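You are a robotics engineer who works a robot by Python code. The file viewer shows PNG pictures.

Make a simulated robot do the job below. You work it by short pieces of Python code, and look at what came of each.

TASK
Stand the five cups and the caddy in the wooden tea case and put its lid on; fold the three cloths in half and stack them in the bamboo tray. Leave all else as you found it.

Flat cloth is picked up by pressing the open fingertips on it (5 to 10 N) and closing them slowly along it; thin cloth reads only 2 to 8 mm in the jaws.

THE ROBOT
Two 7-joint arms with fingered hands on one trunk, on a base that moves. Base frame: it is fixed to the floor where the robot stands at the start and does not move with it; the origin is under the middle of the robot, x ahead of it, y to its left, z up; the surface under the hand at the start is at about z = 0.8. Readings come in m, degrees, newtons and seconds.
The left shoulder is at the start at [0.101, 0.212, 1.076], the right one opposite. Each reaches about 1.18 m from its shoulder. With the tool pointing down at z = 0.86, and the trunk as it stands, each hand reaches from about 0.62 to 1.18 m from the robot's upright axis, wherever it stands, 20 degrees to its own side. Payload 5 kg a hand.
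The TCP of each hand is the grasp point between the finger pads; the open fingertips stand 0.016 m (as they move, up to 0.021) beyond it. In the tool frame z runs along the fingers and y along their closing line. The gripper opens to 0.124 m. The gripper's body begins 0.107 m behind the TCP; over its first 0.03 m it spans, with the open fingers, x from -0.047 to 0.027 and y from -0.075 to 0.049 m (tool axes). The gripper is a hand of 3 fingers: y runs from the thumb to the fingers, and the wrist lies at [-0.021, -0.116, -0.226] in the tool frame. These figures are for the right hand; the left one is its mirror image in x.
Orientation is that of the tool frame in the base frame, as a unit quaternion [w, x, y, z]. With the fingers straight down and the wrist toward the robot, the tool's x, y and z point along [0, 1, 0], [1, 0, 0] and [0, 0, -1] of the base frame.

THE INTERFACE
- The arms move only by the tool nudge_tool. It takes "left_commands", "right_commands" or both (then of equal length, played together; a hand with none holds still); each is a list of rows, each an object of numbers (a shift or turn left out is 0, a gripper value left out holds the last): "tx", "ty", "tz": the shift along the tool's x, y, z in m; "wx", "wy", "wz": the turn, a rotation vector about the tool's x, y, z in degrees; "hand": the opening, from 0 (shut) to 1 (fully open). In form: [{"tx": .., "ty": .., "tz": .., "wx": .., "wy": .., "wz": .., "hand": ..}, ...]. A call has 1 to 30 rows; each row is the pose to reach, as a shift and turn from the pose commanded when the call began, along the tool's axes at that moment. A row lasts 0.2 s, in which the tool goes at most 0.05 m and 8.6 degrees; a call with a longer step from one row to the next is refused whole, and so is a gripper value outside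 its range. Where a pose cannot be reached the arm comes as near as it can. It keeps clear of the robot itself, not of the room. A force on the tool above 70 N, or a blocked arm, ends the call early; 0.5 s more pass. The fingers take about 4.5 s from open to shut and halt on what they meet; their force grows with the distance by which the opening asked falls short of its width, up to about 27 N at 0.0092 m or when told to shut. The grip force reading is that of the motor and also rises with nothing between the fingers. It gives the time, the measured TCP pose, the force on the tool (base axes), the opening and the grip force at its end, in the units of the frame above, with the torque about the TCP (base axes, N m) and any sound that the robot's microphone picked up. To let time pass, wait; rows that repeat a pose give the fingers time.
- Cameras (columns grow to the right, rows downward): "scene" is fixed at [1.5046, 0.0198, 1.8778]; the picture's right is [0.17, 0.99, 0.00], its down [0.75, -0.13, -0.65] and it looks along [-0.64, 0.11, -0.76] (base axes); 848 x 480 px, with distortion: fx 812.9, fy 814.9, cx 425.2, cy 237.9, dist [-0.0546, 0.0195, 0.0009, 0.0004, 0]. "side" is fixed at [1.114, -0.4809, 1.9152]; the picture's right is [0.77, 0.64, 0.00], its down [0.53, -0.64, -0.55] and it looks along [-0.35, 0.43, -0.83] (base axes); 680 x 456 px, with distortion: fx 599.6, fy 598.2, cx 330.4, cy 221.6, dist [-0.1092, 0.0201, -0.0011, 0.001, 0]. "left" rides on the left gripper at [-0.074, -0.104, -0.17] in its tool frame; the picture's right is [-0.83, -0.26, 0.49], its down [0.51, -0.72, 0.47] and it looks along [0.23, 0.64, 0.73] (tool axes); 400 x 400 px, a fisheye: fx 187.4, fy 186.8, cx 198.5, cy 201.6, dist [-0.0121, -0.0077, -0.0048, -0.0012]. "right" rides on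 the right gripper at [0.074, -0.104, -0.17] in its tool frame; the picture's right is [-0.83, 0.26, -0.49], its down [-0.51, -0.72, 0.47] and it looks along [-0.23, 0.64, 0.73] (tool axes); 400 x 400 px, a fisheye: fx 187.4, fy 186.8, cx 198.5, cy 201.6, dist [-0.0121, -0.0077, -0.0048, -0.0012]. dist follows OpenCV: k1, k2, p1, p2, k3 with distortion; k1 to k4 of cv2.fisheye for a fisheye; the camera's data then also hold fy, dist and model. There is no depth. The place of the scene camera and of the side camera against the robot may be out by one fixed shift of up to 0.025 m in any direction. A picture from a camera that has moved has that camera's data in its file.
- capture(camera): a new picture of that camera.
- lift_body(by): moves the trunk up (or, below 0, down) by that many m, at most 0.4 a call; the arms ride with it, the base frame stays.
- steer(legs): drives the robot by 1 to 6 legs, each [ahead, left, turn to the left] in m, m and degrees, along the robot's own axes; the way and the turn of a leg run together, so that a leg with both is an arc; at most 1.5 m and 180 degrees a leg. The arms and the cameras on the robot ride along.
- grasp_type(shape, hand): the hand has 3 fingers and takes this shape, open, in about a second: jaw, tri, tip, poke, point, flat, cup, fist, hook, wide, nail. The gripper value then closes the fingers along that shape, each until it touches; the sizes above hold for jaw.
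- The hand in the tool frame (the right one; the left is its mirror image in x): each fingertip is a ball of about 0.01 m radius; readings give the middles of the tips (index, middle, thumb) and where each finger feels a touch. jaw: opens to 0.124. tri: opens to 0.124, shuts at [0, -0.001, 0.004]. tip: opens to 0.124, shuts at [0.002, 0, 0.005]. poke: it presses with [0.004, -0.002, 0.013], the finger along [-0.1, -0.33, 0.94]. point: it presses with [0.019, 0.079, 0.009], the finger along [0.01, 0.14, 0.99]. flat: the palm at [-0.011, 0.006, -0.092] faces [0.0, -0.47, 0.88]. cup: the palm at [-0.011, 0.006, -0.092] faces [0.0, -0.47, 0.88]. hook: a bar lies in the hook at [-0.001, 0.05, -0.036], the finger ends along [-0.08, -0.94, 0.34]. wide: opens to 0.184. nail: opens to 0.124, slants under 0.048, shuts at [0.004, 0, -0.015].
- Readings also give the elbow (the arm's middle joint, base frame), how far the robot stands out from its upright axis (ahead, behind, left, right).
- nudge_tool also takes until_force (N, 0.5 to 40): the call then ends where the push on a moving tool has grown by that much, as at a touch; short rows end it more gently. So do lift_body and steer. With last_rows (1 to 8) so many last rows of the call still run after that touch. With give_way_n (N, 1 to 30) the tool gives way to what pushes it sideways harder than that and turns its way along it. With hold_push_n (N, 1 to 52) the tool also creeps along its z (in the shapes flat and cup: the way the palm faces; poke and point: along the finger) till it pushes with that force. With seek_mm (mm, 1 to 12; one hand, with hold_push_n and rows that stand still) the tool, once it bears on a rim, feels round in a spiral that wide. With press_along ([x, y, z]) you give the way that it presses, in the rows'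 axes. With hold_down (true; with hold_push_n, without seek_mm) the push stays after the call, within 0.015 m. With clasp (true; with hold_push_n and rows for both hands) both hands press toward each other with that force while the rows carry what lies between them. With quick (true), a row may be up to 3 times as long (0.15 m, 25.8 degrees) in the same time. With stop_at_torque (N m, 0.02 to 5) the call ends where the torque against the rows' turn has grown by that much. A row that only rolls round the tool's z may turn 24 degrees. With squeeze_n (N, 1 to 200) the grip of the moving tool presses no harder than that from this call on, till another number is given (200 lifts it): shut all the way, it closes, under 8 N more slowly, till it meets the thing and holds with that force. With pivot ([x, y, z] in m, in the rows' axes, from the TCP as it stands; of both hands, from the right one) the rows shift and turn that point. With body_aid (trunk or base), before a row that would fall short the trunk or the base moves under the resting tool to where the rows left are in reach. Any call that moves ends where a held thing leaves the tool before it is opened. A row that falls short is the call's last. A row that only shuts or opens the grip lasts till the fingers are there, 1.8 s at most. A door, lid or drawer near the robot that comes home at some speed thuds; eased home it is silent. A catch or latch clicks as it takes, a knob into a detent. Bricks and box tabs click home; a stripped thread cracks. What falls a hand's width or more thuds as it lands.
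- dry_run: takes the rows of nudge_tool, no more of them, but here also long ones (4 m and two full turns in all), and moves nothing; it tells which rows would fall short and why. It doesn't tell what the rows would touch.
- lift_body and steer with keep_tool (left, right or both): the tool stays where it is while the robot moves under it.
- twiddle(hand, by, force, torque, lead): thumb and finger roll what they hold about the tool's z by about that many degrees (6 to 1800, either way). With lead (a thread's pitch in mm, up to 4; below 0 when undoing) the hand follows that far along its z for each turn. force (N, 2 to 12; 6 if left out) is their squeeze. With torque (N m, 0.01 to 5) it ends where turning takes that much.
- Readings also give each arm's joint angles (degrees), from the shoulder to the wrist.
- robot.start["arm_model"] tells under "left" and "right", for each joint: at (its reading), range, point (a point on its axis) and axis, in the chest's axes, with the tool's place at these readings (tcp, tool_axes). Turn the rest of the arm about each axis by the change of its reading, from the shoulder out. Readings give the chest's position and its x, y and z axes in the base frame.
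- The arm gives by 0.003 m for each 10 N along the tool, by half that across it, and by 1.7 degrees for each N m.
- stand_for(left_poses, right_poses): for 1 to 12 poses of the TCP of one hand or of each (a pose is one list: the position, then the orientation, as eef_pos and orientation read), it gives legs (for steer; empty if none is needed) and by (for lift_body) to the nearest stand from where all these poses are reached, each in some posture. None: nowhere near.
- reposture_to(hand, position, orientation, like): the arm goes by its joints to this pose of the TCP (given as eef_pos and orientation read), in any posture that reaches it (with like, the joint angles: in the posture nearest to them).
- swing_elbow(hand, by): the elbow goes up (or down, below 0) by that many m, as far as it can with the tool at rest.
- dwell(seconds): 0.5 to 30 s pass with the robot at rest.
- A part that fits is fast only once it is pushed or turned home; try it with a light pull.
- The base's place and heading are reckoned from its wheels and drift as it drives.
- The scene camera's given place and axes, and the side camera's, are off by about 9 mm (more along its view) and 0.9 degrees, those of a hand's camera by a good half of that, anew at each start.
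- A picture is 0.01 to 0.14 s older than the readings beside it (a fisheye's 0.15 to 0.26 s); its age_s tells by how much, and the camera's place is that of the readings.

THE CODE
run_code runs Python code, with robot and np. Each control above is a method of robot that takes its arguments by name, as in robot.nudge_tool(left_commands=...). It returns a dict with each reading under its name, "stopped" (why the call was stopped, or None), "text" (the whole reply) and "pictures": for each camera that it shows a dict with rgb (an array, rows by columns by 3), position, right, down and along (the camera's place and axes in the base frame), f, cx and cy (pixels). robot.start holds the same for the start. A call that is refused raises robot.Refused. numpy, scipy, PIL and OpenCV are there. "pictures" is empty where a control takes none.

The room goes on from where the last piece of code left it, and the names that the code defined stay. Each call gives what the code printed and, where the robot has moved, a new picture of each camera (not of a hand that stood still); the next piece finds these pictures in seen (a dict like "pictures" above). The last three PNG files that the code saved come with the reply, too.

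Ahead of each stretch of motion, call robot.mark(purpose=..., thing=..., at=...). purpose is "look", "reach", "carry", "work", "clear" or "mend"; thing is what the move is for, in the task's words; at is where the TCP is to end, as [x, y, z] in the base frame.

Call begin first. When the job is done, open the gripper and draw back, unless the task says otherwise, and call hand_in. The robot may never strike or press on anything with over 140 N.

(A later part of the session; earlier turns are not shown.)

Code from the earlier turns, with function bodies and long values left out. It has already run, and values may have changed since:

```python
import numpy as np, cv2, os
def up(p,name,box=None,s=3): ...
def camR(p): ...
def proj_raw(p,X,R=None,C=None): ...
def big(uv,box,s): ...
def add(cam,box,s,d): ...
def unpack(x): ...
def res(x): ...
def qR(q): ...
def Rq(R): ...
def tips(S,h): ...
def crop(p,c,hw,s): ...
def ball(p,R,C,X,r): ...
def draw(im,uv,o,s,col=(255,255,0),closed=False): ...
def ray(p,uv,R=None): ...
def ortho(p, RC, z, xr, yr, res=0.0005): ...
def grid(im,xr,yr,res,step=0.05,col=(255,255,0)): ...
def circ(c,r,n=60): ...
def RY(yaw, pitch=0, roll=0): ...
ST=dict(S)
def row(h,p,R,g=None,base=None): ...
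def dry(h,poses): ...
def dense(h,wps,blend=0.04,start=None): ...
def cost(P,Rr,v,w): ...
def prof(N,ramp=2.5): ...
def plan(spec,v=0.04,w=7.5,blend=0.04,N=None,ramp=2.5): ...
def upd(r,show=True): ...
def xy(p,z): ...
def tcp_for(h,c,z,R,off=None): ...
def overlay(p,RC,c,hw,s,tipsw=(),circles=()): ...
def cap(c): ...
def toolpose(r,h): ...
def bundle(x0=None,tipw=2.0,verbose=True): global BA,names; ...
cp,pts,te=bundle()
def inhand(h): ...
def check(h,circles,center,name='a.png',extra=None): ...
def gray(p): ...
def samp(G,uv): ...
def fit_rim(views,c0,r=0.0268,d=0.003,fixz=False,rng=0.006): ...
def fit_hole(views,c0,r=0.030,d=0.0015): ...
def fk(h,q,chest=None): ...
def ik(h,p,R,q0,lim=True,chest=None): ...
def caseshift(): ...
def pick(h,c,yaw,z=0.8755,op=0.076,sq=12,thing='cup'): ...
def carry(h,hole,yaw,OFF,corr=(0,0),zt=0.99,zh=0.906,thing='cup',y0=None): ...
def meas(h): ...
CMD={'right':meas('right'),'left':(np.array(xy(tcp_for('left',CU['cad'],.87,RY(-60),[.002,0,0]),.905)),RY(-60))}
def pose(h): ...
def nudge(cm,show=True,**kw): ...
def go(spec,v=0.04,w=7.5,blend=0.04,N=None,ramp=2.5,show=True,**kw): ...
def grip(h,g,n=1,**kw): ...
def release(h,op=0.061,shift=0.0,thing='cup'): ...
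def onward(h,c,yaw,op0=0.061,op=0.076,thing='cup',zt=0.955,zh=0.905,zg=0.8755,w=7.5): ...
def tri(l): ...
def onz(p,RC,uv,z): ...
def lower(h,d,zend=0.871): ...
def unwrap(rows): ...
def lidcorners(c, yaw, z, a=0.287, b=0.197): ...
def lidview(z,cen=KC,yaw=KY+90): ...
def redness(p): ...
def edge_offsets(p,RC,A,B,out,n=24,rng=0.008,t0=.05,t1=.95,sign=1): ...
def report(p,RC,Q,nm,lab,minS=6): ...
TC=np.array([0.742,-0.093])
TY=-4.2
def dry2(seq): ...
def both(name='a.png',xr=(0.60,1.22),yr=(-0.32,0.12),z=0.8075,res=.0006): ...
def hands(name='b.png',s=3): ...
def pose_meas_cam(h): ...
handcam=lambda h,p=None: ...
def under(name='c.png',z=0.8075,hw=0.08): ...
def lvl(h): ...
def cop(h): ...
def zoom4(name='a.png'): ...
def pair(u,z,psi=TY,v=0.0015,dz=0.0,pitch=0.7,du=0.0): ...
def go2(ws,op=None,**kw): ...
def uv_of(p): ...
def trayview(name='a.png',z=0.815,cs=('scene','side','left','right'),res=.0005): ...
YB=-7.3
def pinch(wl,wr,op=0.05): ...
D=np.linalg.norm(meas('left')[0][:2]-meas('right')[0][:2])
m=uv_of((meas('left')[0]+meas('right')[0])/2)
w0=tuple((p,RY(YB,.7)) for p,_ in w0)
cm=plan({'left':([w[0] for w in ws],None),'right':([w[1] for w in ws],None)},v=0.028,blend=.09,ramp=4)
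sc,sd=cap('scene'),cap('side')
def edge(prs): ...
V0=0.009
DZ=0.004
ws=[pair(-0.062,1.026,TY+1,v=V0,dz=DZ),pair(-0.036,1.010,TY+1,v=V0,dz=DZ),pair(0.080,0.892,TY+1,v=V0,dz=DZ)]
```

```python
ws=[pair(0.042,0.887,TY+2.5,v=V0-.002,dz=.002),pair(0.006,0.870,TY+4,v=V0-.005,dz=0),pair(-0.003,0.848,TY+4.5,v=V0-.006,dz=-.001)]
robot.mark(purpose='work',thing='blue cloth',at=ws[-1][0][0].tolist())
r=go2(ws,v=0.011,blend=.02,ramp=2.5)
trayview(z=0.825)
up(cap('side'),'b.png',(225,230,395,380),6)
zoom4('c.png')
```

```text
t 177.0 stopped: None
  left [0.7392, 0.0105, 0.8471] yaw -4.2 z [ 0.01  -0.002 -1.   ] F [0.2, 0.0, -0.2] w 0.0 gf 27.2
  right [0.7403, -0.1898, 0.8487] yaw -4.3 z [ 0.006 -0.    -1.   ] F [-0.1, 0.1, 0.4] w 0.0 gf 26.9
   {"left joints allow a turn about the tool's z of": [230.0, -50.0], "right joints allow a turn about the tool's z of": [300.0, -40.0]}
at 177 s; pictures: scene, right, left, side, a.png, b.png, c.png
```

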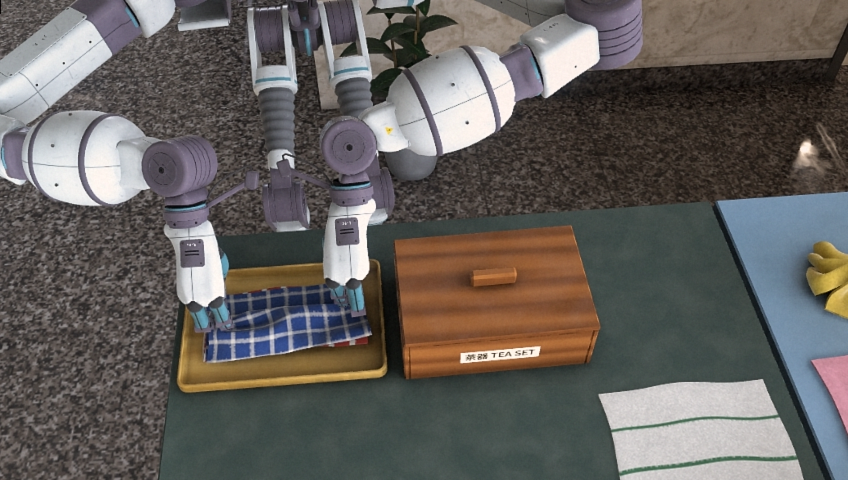

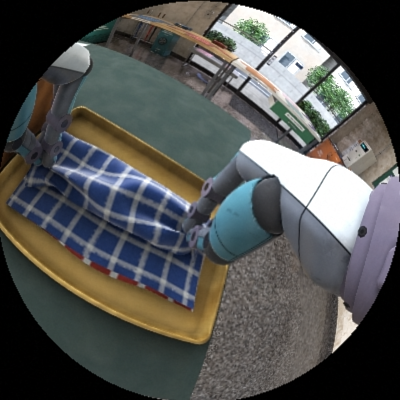

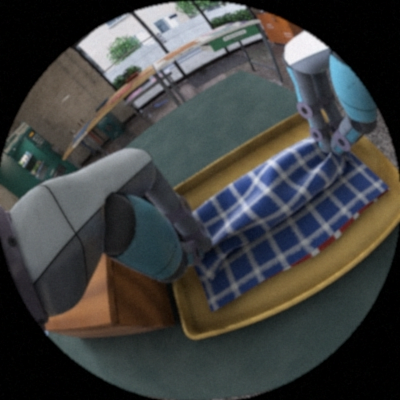

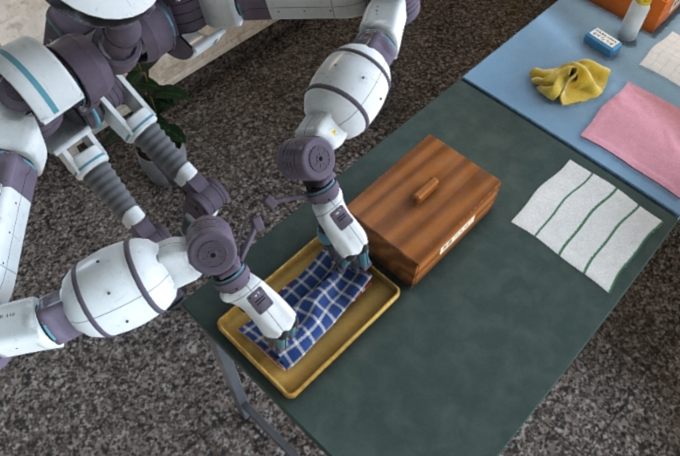

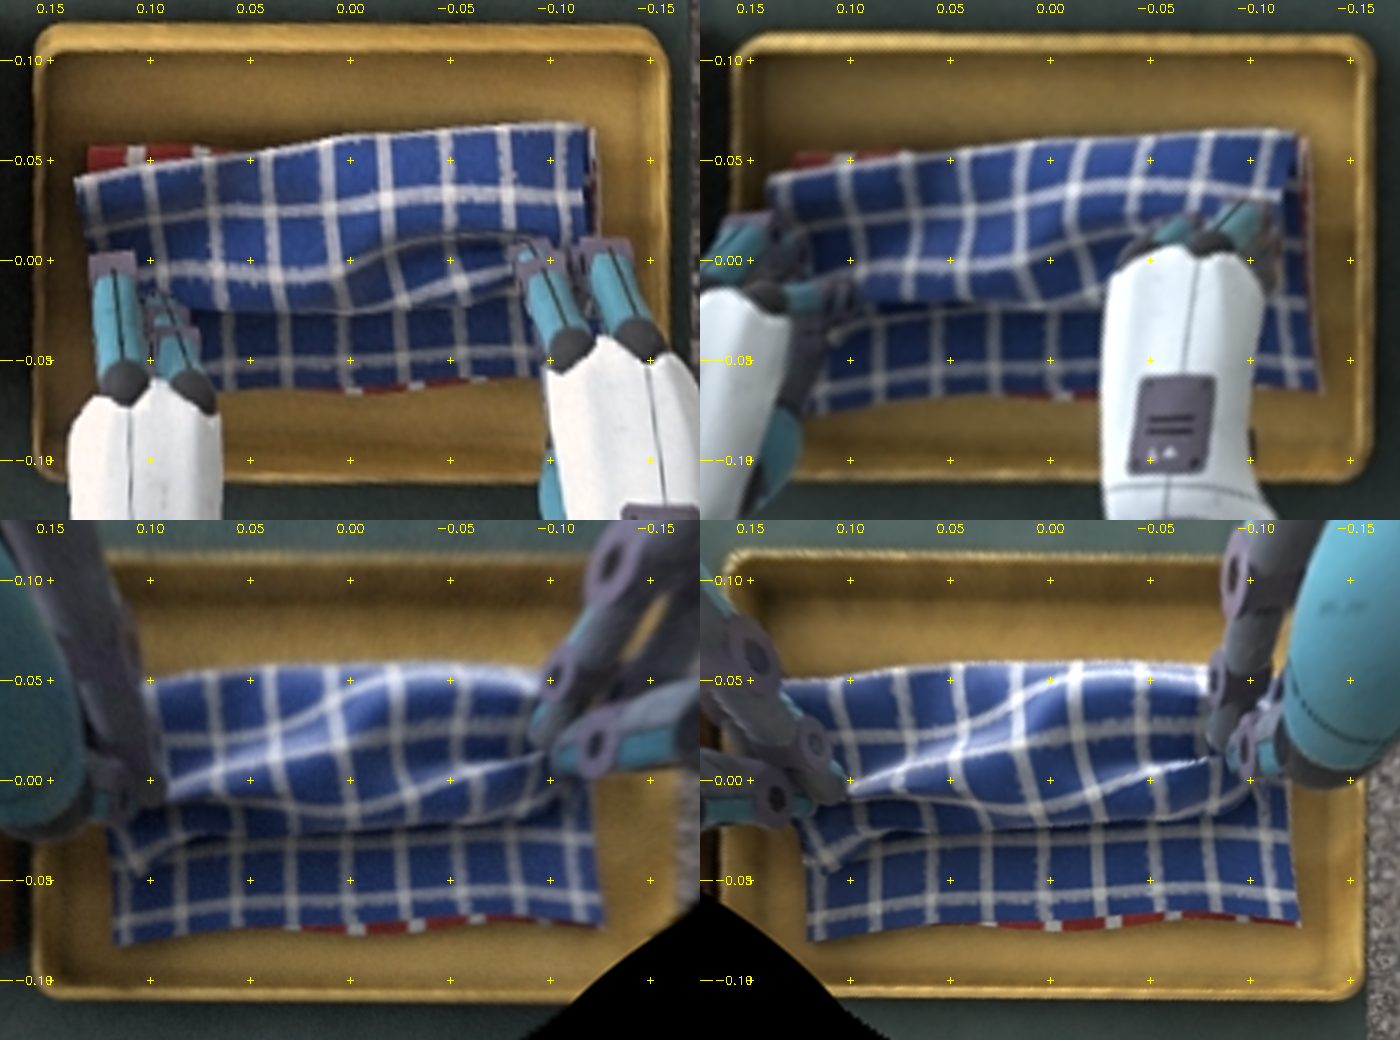

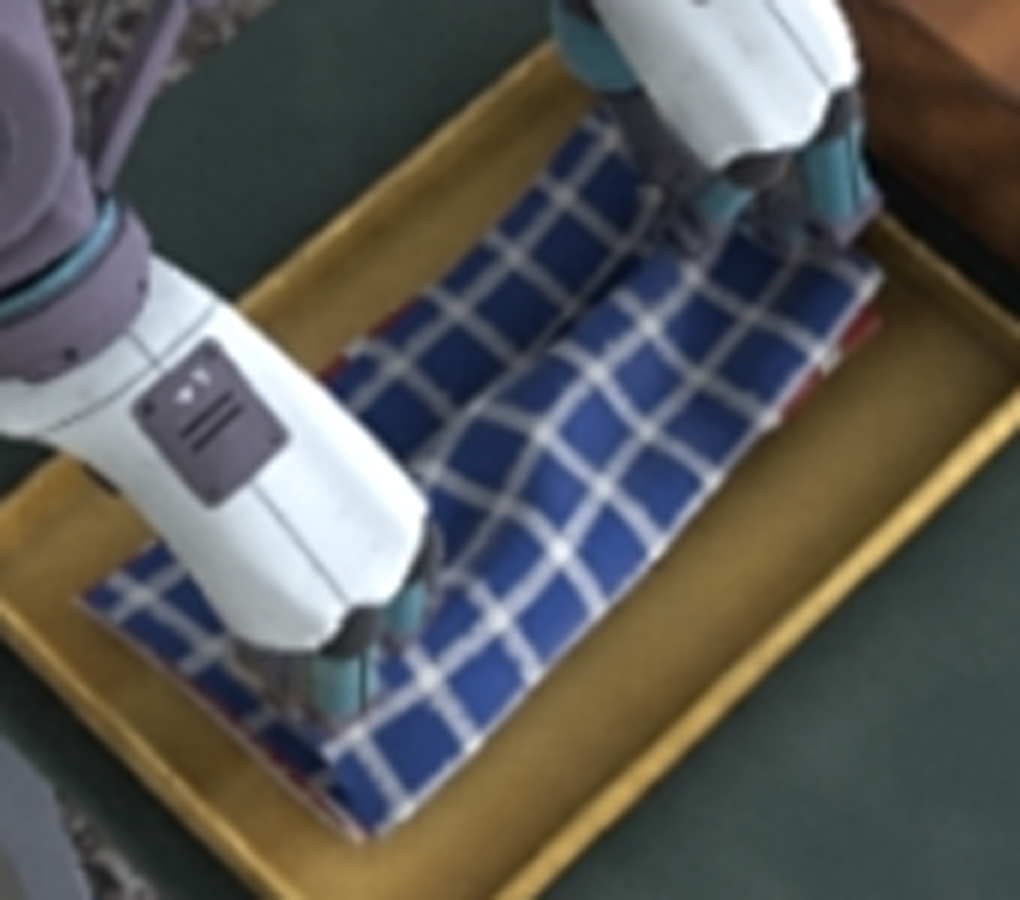

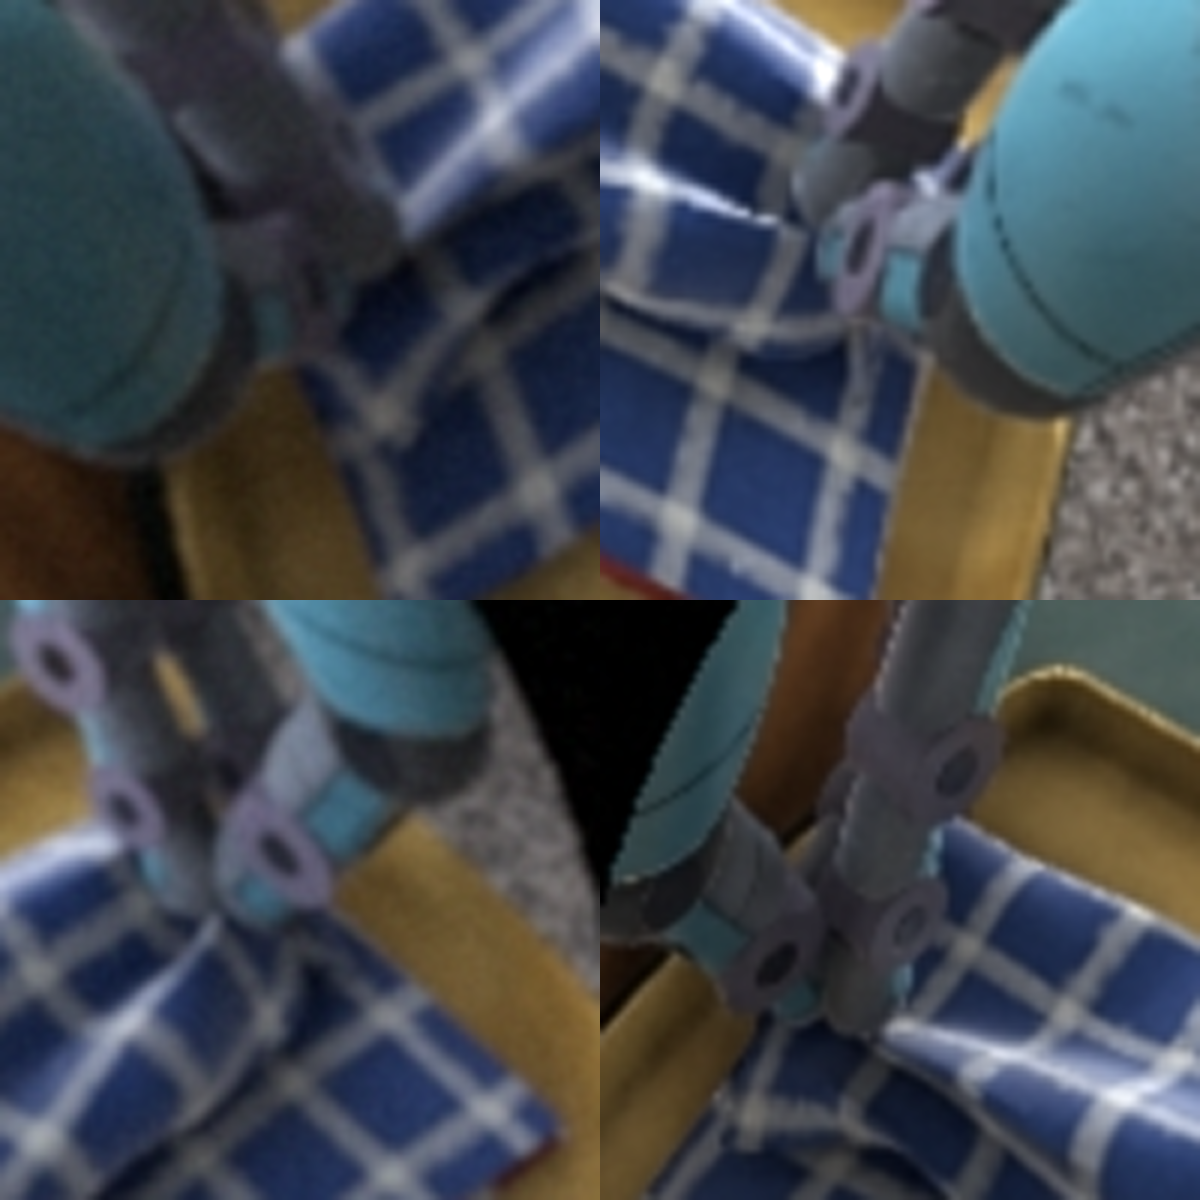

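```python
ws=[pair(0.002,0.8305,TY+3.5,v=V0-.006,dz=-.001,pitch=1.0)]
robot.mark(purpose='work',thing='blue cloth',at=ws[-1][0][0].tolist())
r=go2(ws,v=0.006,ramp=1.5)
rows=[dict(hand=0.0)]*3
r=nudge({'left_commands':rows,'right_commands':rows},hold_push_n=3)
print(cop('left'),cop('right'))
zoom4('c.png')
```

```text
t 178.5 stopped: None
  left [0.7452, 0.01, 0.8312] yaw -4.2 z [ 0.02  -0.004 -1.   ] F [0.0, 0.4, 2.8] w 0.0 gf 27.2
  right [0.7432, -0.19, 0.8321] yaw -4.3 z [ 0.014 -0.001 -1.   ] F [0.2, 0.1, 1.7] w 0.0 gf 26.8
   {"left joints allow a turn about the tool's z of": [230.0, -100.0], "right joints allow a turn about the tool's z of": [300.0, -40.0]}
t 179.2 stopped: None
  left [0.7452, 0.0099, 0.8313] yaw -4.2 z [ 0.02  -0.004 -1.   ] F [0.1, 0.4, 2.7] w 0.0 gf 26.6
  right [0.7429, -0.1899, 0.8318] yaw -4.5 z [ 0.014 -0.003 -1.   ] F [0.5, 0.1, 1.9] w 0.0 gf 26.7
   {'left_mean force': [0.03, 0.35, 2.68], 'right_mean force': [0.33, 0.15, 1.78], "left joints allow a turn about the tool's z of": [230.0, -100.0], "right joints allow a turn about the tool's z of": [300.0, -40.0]}
-0.0191 -0.0092
at 179 s; pictures: scene, right, left, side, c.png
```

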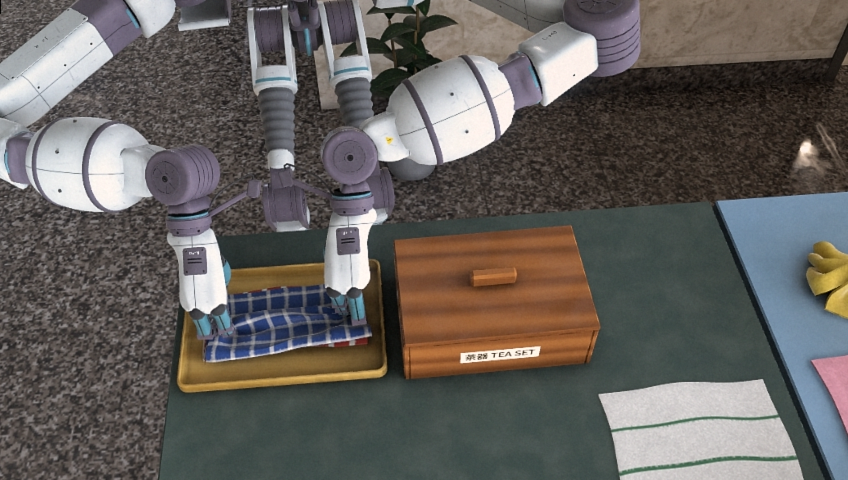

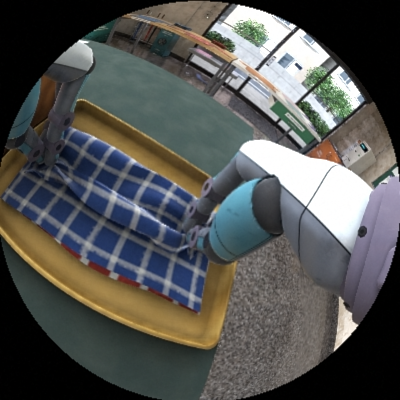

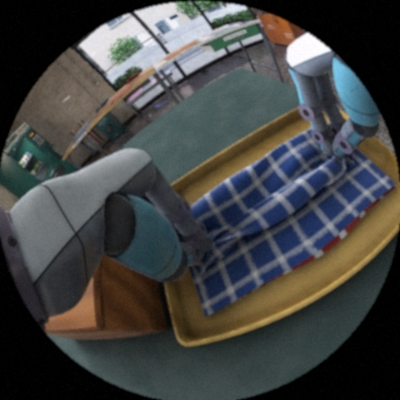

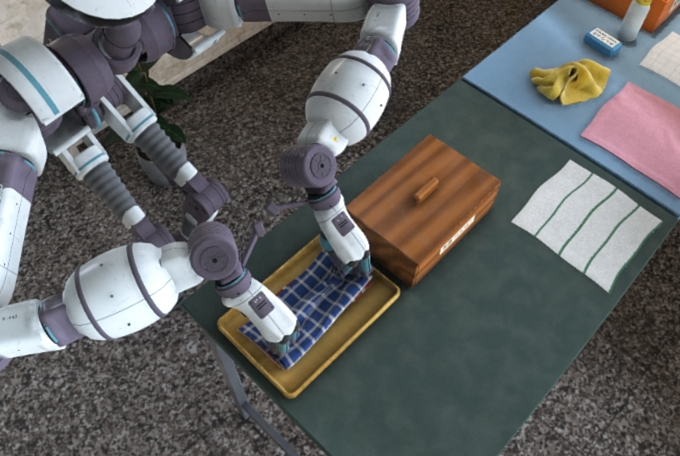

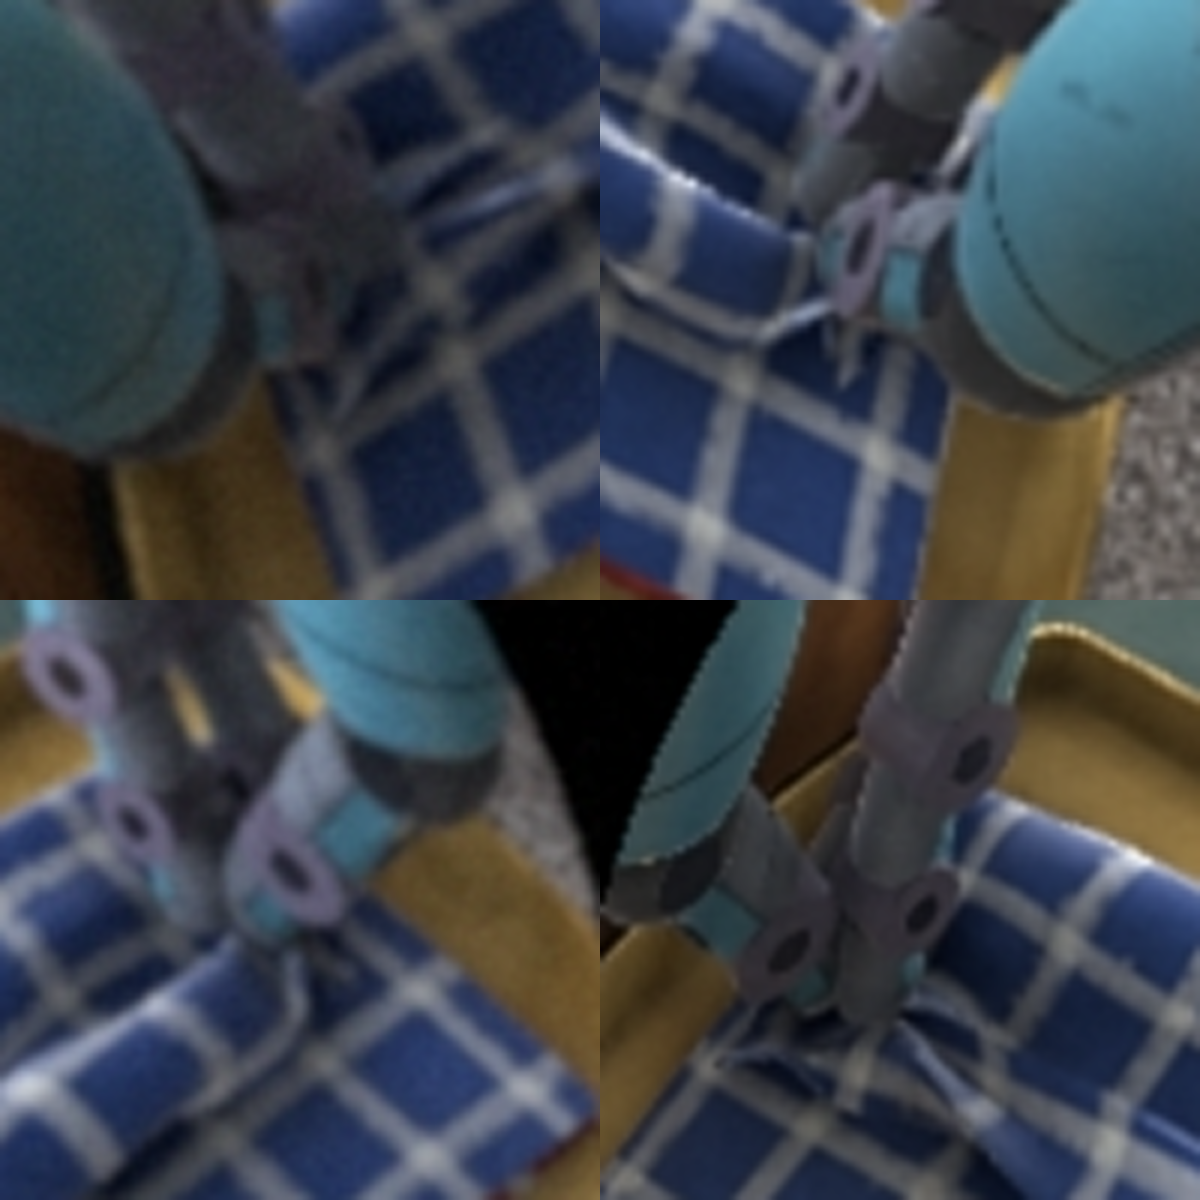

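```python
ops=[0.012,0.016,0.020,0.024,0.028,0.032,0.036,0.040]
tys=np.linspace(-0.004,-0.021,8)
rows=[dict(ty=float(t),hand=o/0.124) for t,o in zip(tys,ops)]
r=nudge({'left_commands':rows,'right_commands':rows},hold_push_n=2.5)
for h in('left','right'): print(h,uv_of(tips(ST,h)).round(4),cop(h))
trayview(z=0.822)
up(cap('side'),'b.png',(225,230,395,380),6)
zoom4('c.png')
```

```text
t 181.3 stopped: None
  left [0.7244, 0.0114, 0.8292] yaw -4.2 z [ 0.02  -0.004 -1.   ] F [0.5, 0.3, 0.6] w 0.0366 gf 0.0
  right [0.7229, -0.1881, 0.8307] yaw -4.5 z [ 0.014 -0.003 -1.   ] F [-0.3, 0.0, 0.6] w 0.0373 gf 0.1
   {"left joints allow a turn about the tool's z of": [230.0, -100.0], "right joints allow a turn about the tool's z of": [300.0, -50.0]}
left [[ 0.0037  0.0938]
 [ 0.0041  0.1184]
 [-0.0554  0.1031]] -0.1125
right [[ 0.0169 -0.0877]
 [ 0.0177 -0.1121]
 [-0.0427 -0.0959]] -0.0092
at 181 s; pictures: scene, right, left, side, a.png, b.png, c.png
```

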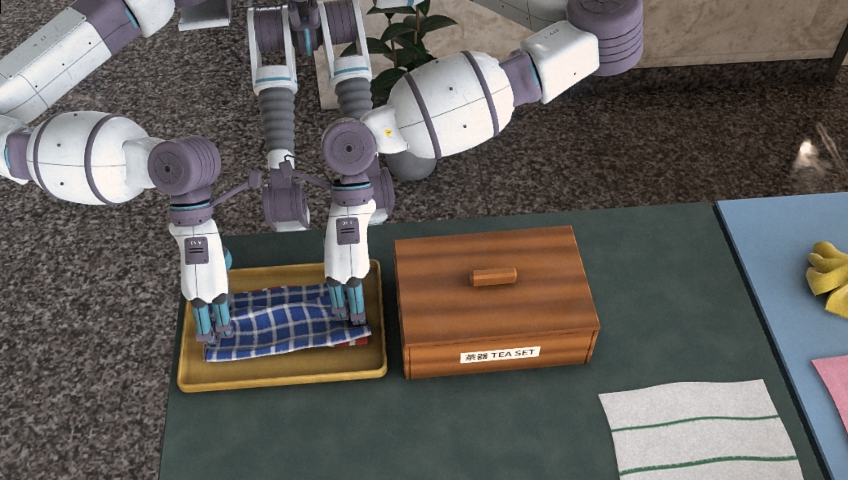

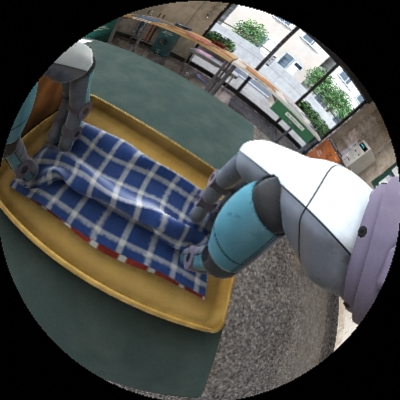

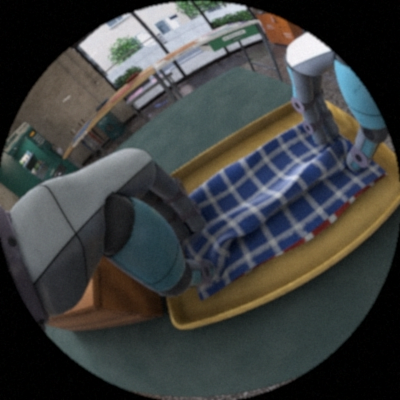

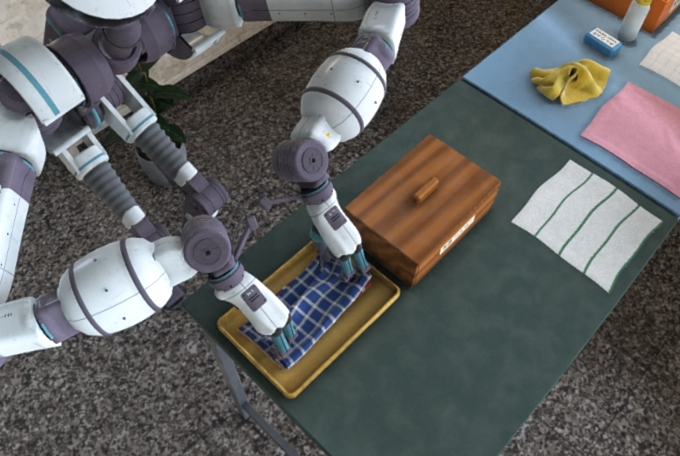

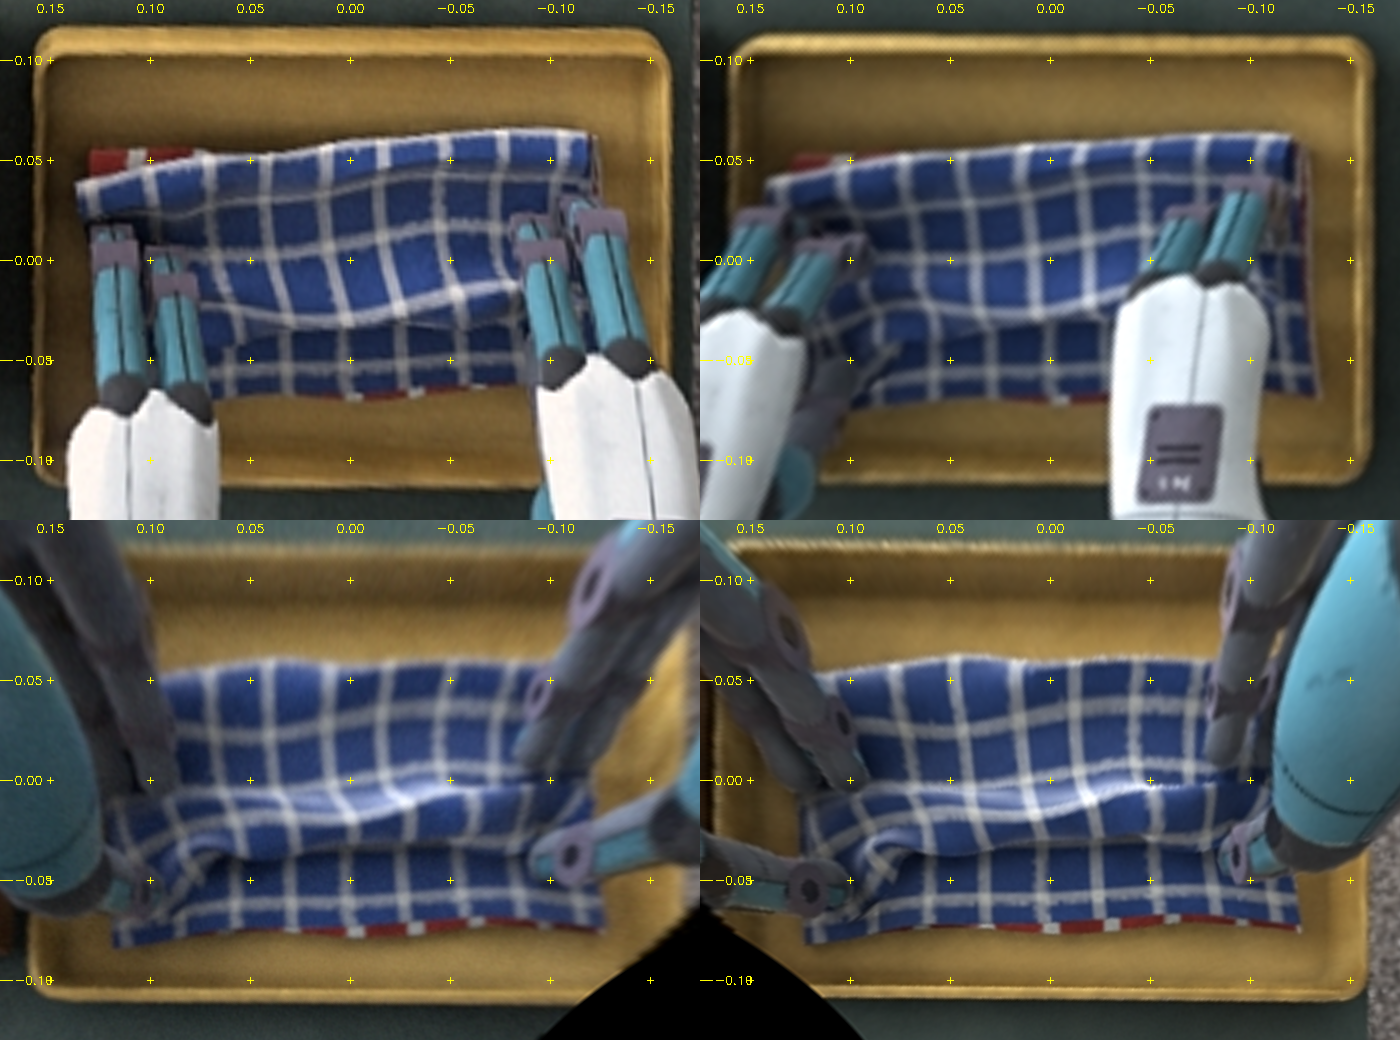

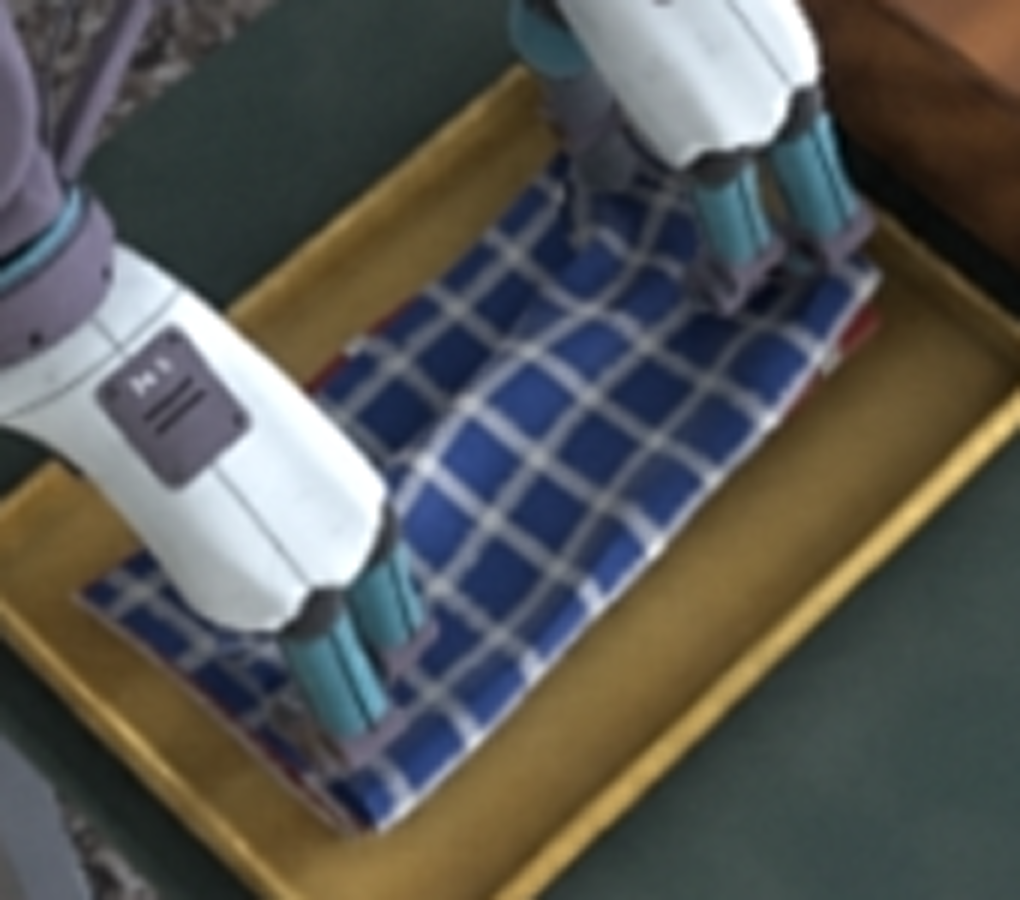

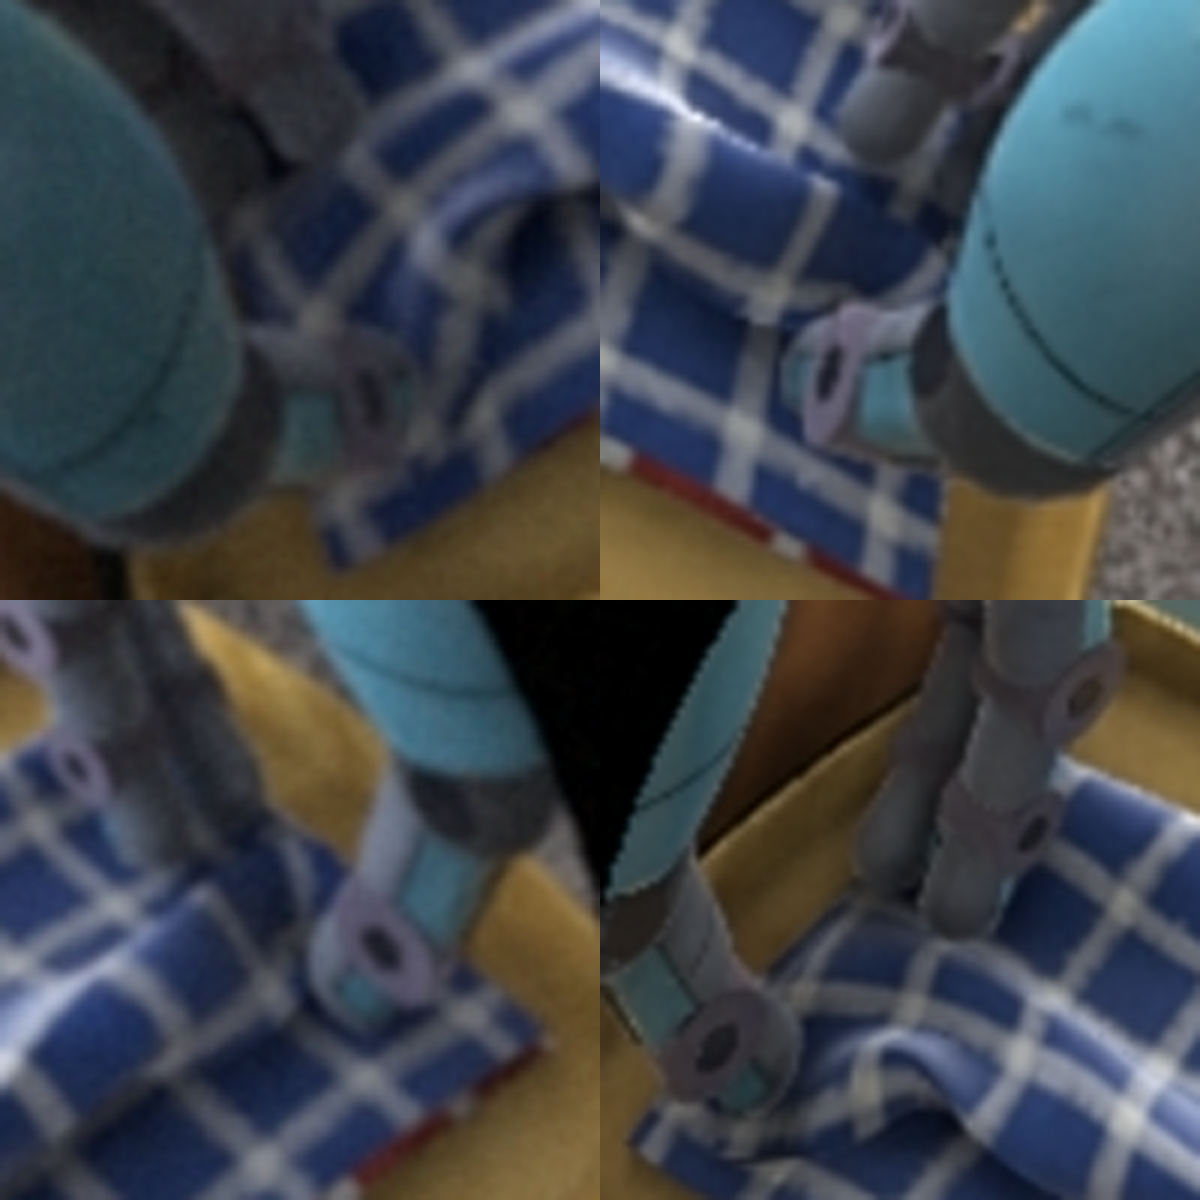

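```python
def tpose(u,v,z,pitch=0.8,yaw=TY):
    a=np.radians(TY); e1=np.array([np.cos(a),np.sin(a)]); e2=np.array([-e1[1],e1[0]])
    return np.array([*(TC+u*e1+v*e2),z]),RY(yaw,pitch)
robot.mark(purpose='mend',thing='blue cloth',at=tpose(0.008,-0.092,0.829)[0].tolist())
r=go({'right':([tpose(-0.013,-0.096,0.848),tpose(0.009,-0.092,0.848),tpose(0.009,-0.092,0.8285)],0.040)},v=0.009,blend=.008,ramp=1.5)
r=nudge({'right_commands':[dict(hand=0.04/0.124)]*3},hold_push_n=3.5)
print(cop('right'))
zoom4('c.png')
```

```text
t 183.4 stopped: None
  left [0.7244, 0.0114, 0.8295] yaw -4.2 z [ 0.02  -0.004 -1.   ] F [0.4, 0.3, 0.7] w 0.0376 gf 0.1
  right [0.7434, -0.1856, 0.8295] yaw -3.8 z [ 0.014 -0.003 -1.   ] F [-0.4, -0.1, 2.1] w 0.0386 gf 0.1
   {"right joints allow a turn about the tool's z of": [300.0, -40.0]}
t 184.5 stopped: None
  left [0.7244, 0.0114, 0.8294] yaw -4.2 z [ 0.02  -0.004 -1.   ] F [0.4, 0.2, 0.9] w 0.0376 gf 0.0
  right [0.7432, -0.1856, 0.8292] yaw -3.8 z [ 0.014 -0.003 -1.   ] F [-0.3, -0.2, 3.0] w 0.0389 gf 0.0
   {'left_mean force': [0.41, 0.2, 0.5], 'right_mean force': [-0.16, -0.07, 3.3], "right joints allow a turn about the tool's z of": [300.0, -40.0]}
-0.0118
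at 185 s; pictures: scene, right, side, c.png
```

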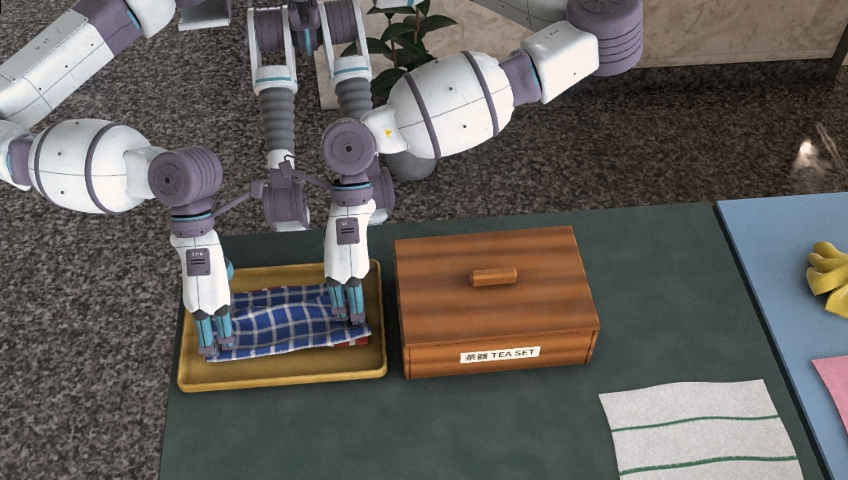

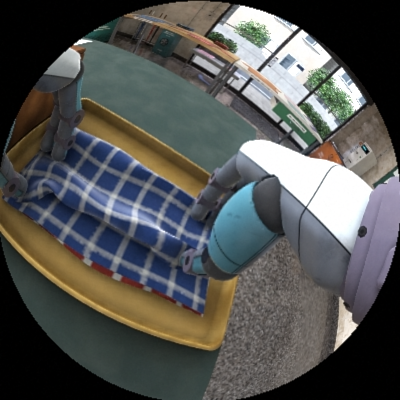

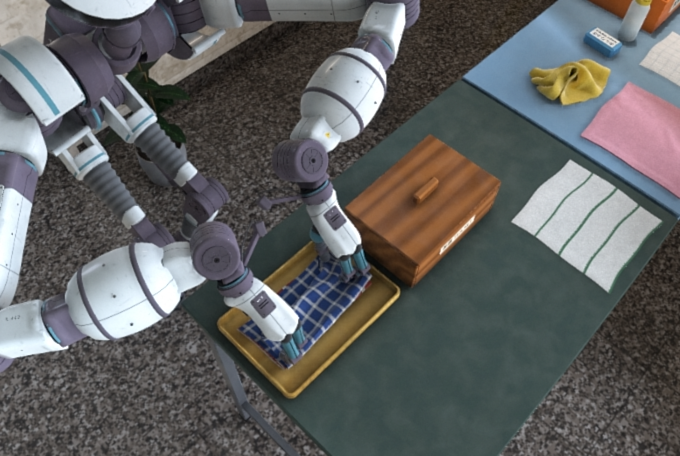

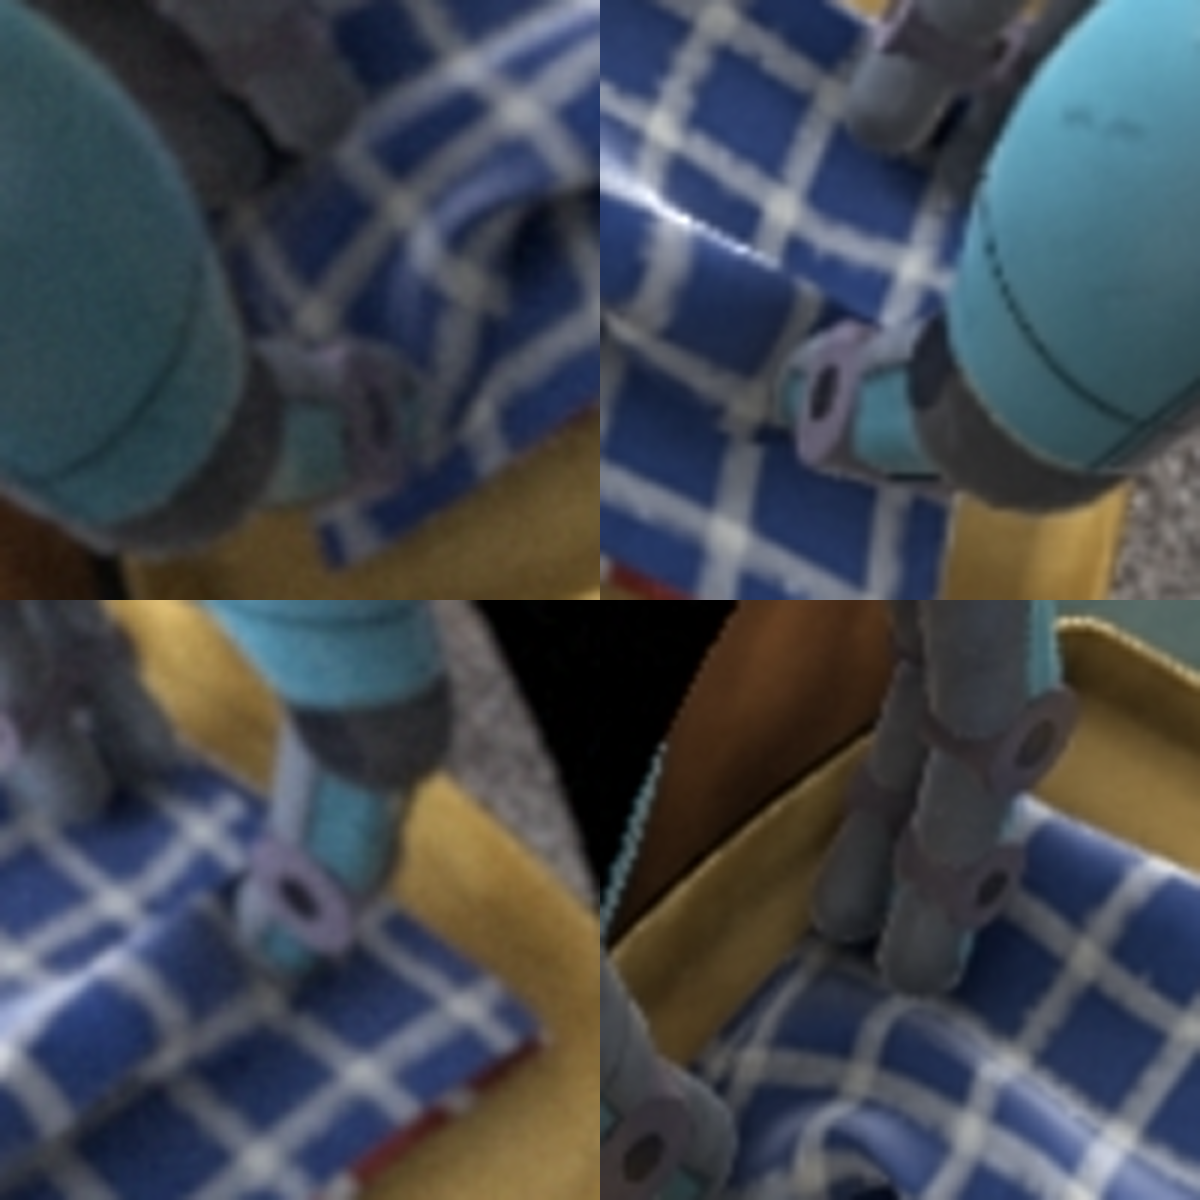

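```python
robot.mark(purpose="work", thing="blue cloth", at=[0.73,-0.185,0.829])
rows=[dict(ty=-0.002*i,hand=(0.04+0.004*i)/0.124) for i in range(1,8)]
r=nudge({'right_commands':rows},hold_push_n=3.2)
print(r['text'])
trayview('tv.png',z=0.822)
zoom4('z4.png')
```

```text
t 186.5 stopped: None
  left [0.7244, 0.0114, 0.8292] yaw -4.2 z [ 0.02  -0.004 -1.   ] F [0.2, 0.1, 0.4] w 0.0403 gf 0.0
  right [0.7301, -0.1848, 0.8281] yaw -3.8 z [ 0.016 -0.002 -1.   ] F [1.1, -0.1, 3.5] w 0.0706 gf 2.2
   {"right joints allow a turn about the tool's z of": [300.0, -50.0]}
t: 186.5
left_eef_pos: [0.7244, 0.0114, 0.8292]
left_orientation: [0.008, 0.733, 0.681, 0.006]
left_force: [0.2, 0.1, 0.4]
left_torque: [-0.01, 0.05, -0.02]
left_grip_width: 0.0403
left_grasp_force: 0.0
left_shape: jaw
left_fingertips: [[-0.009, 0.0288, 0.005], [0.016, 0.0298, 0.0049], [-0.0007, -0.0311, 0.0028]]
left_joint angles: [136.0, 35.9, -104.5, 118.3, 53.7, -72.9, 86.9]
left_elbow: [0.504, 0.464, 1.1381]
right_eef_pos: [0.7301, -0.1848, 0.8281]
right_orientation: [0.006, 0.73, 0.683, 0.005]
right_force: [1.1, -0.1, 3.5]
right_torque: [-0.02, 0.01, -0.01]
right_grip_width: 0.0706
right_grasp_force: 2.2
right_shape: jaw
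right_fingertips: [[0.0084, 0.0455, 0.0045], [-0.0163, 0.0456, 0.0054], [0.0002, -0.045, 0.0041]]
right_joint angles: [106.9, 54.1, -70.2, 122.0, -133.1, 84.8, -112.2]
right_elbow: [0.3941, -0.58, 0.9869]
right joints allow a turn about the tool's z of: [300.0, -50.0]
trunk travel left (down, up): [-0.267, 0.296]
robot x, y, heading: [-0.0028, 0.0012, 0.0]
stands out: [0.82, 0.3, 0.55, 0.66]
chest position: [0.0845, 0.0, 1.0912]
chest axes: [[0.8039, 0.0, -0.5948], [0.0, 1.0, 0.0], [0.5948, 0.0, 0.8039]]
at 187 s; pictures: scene, right, side, tv.png, z4.png
```

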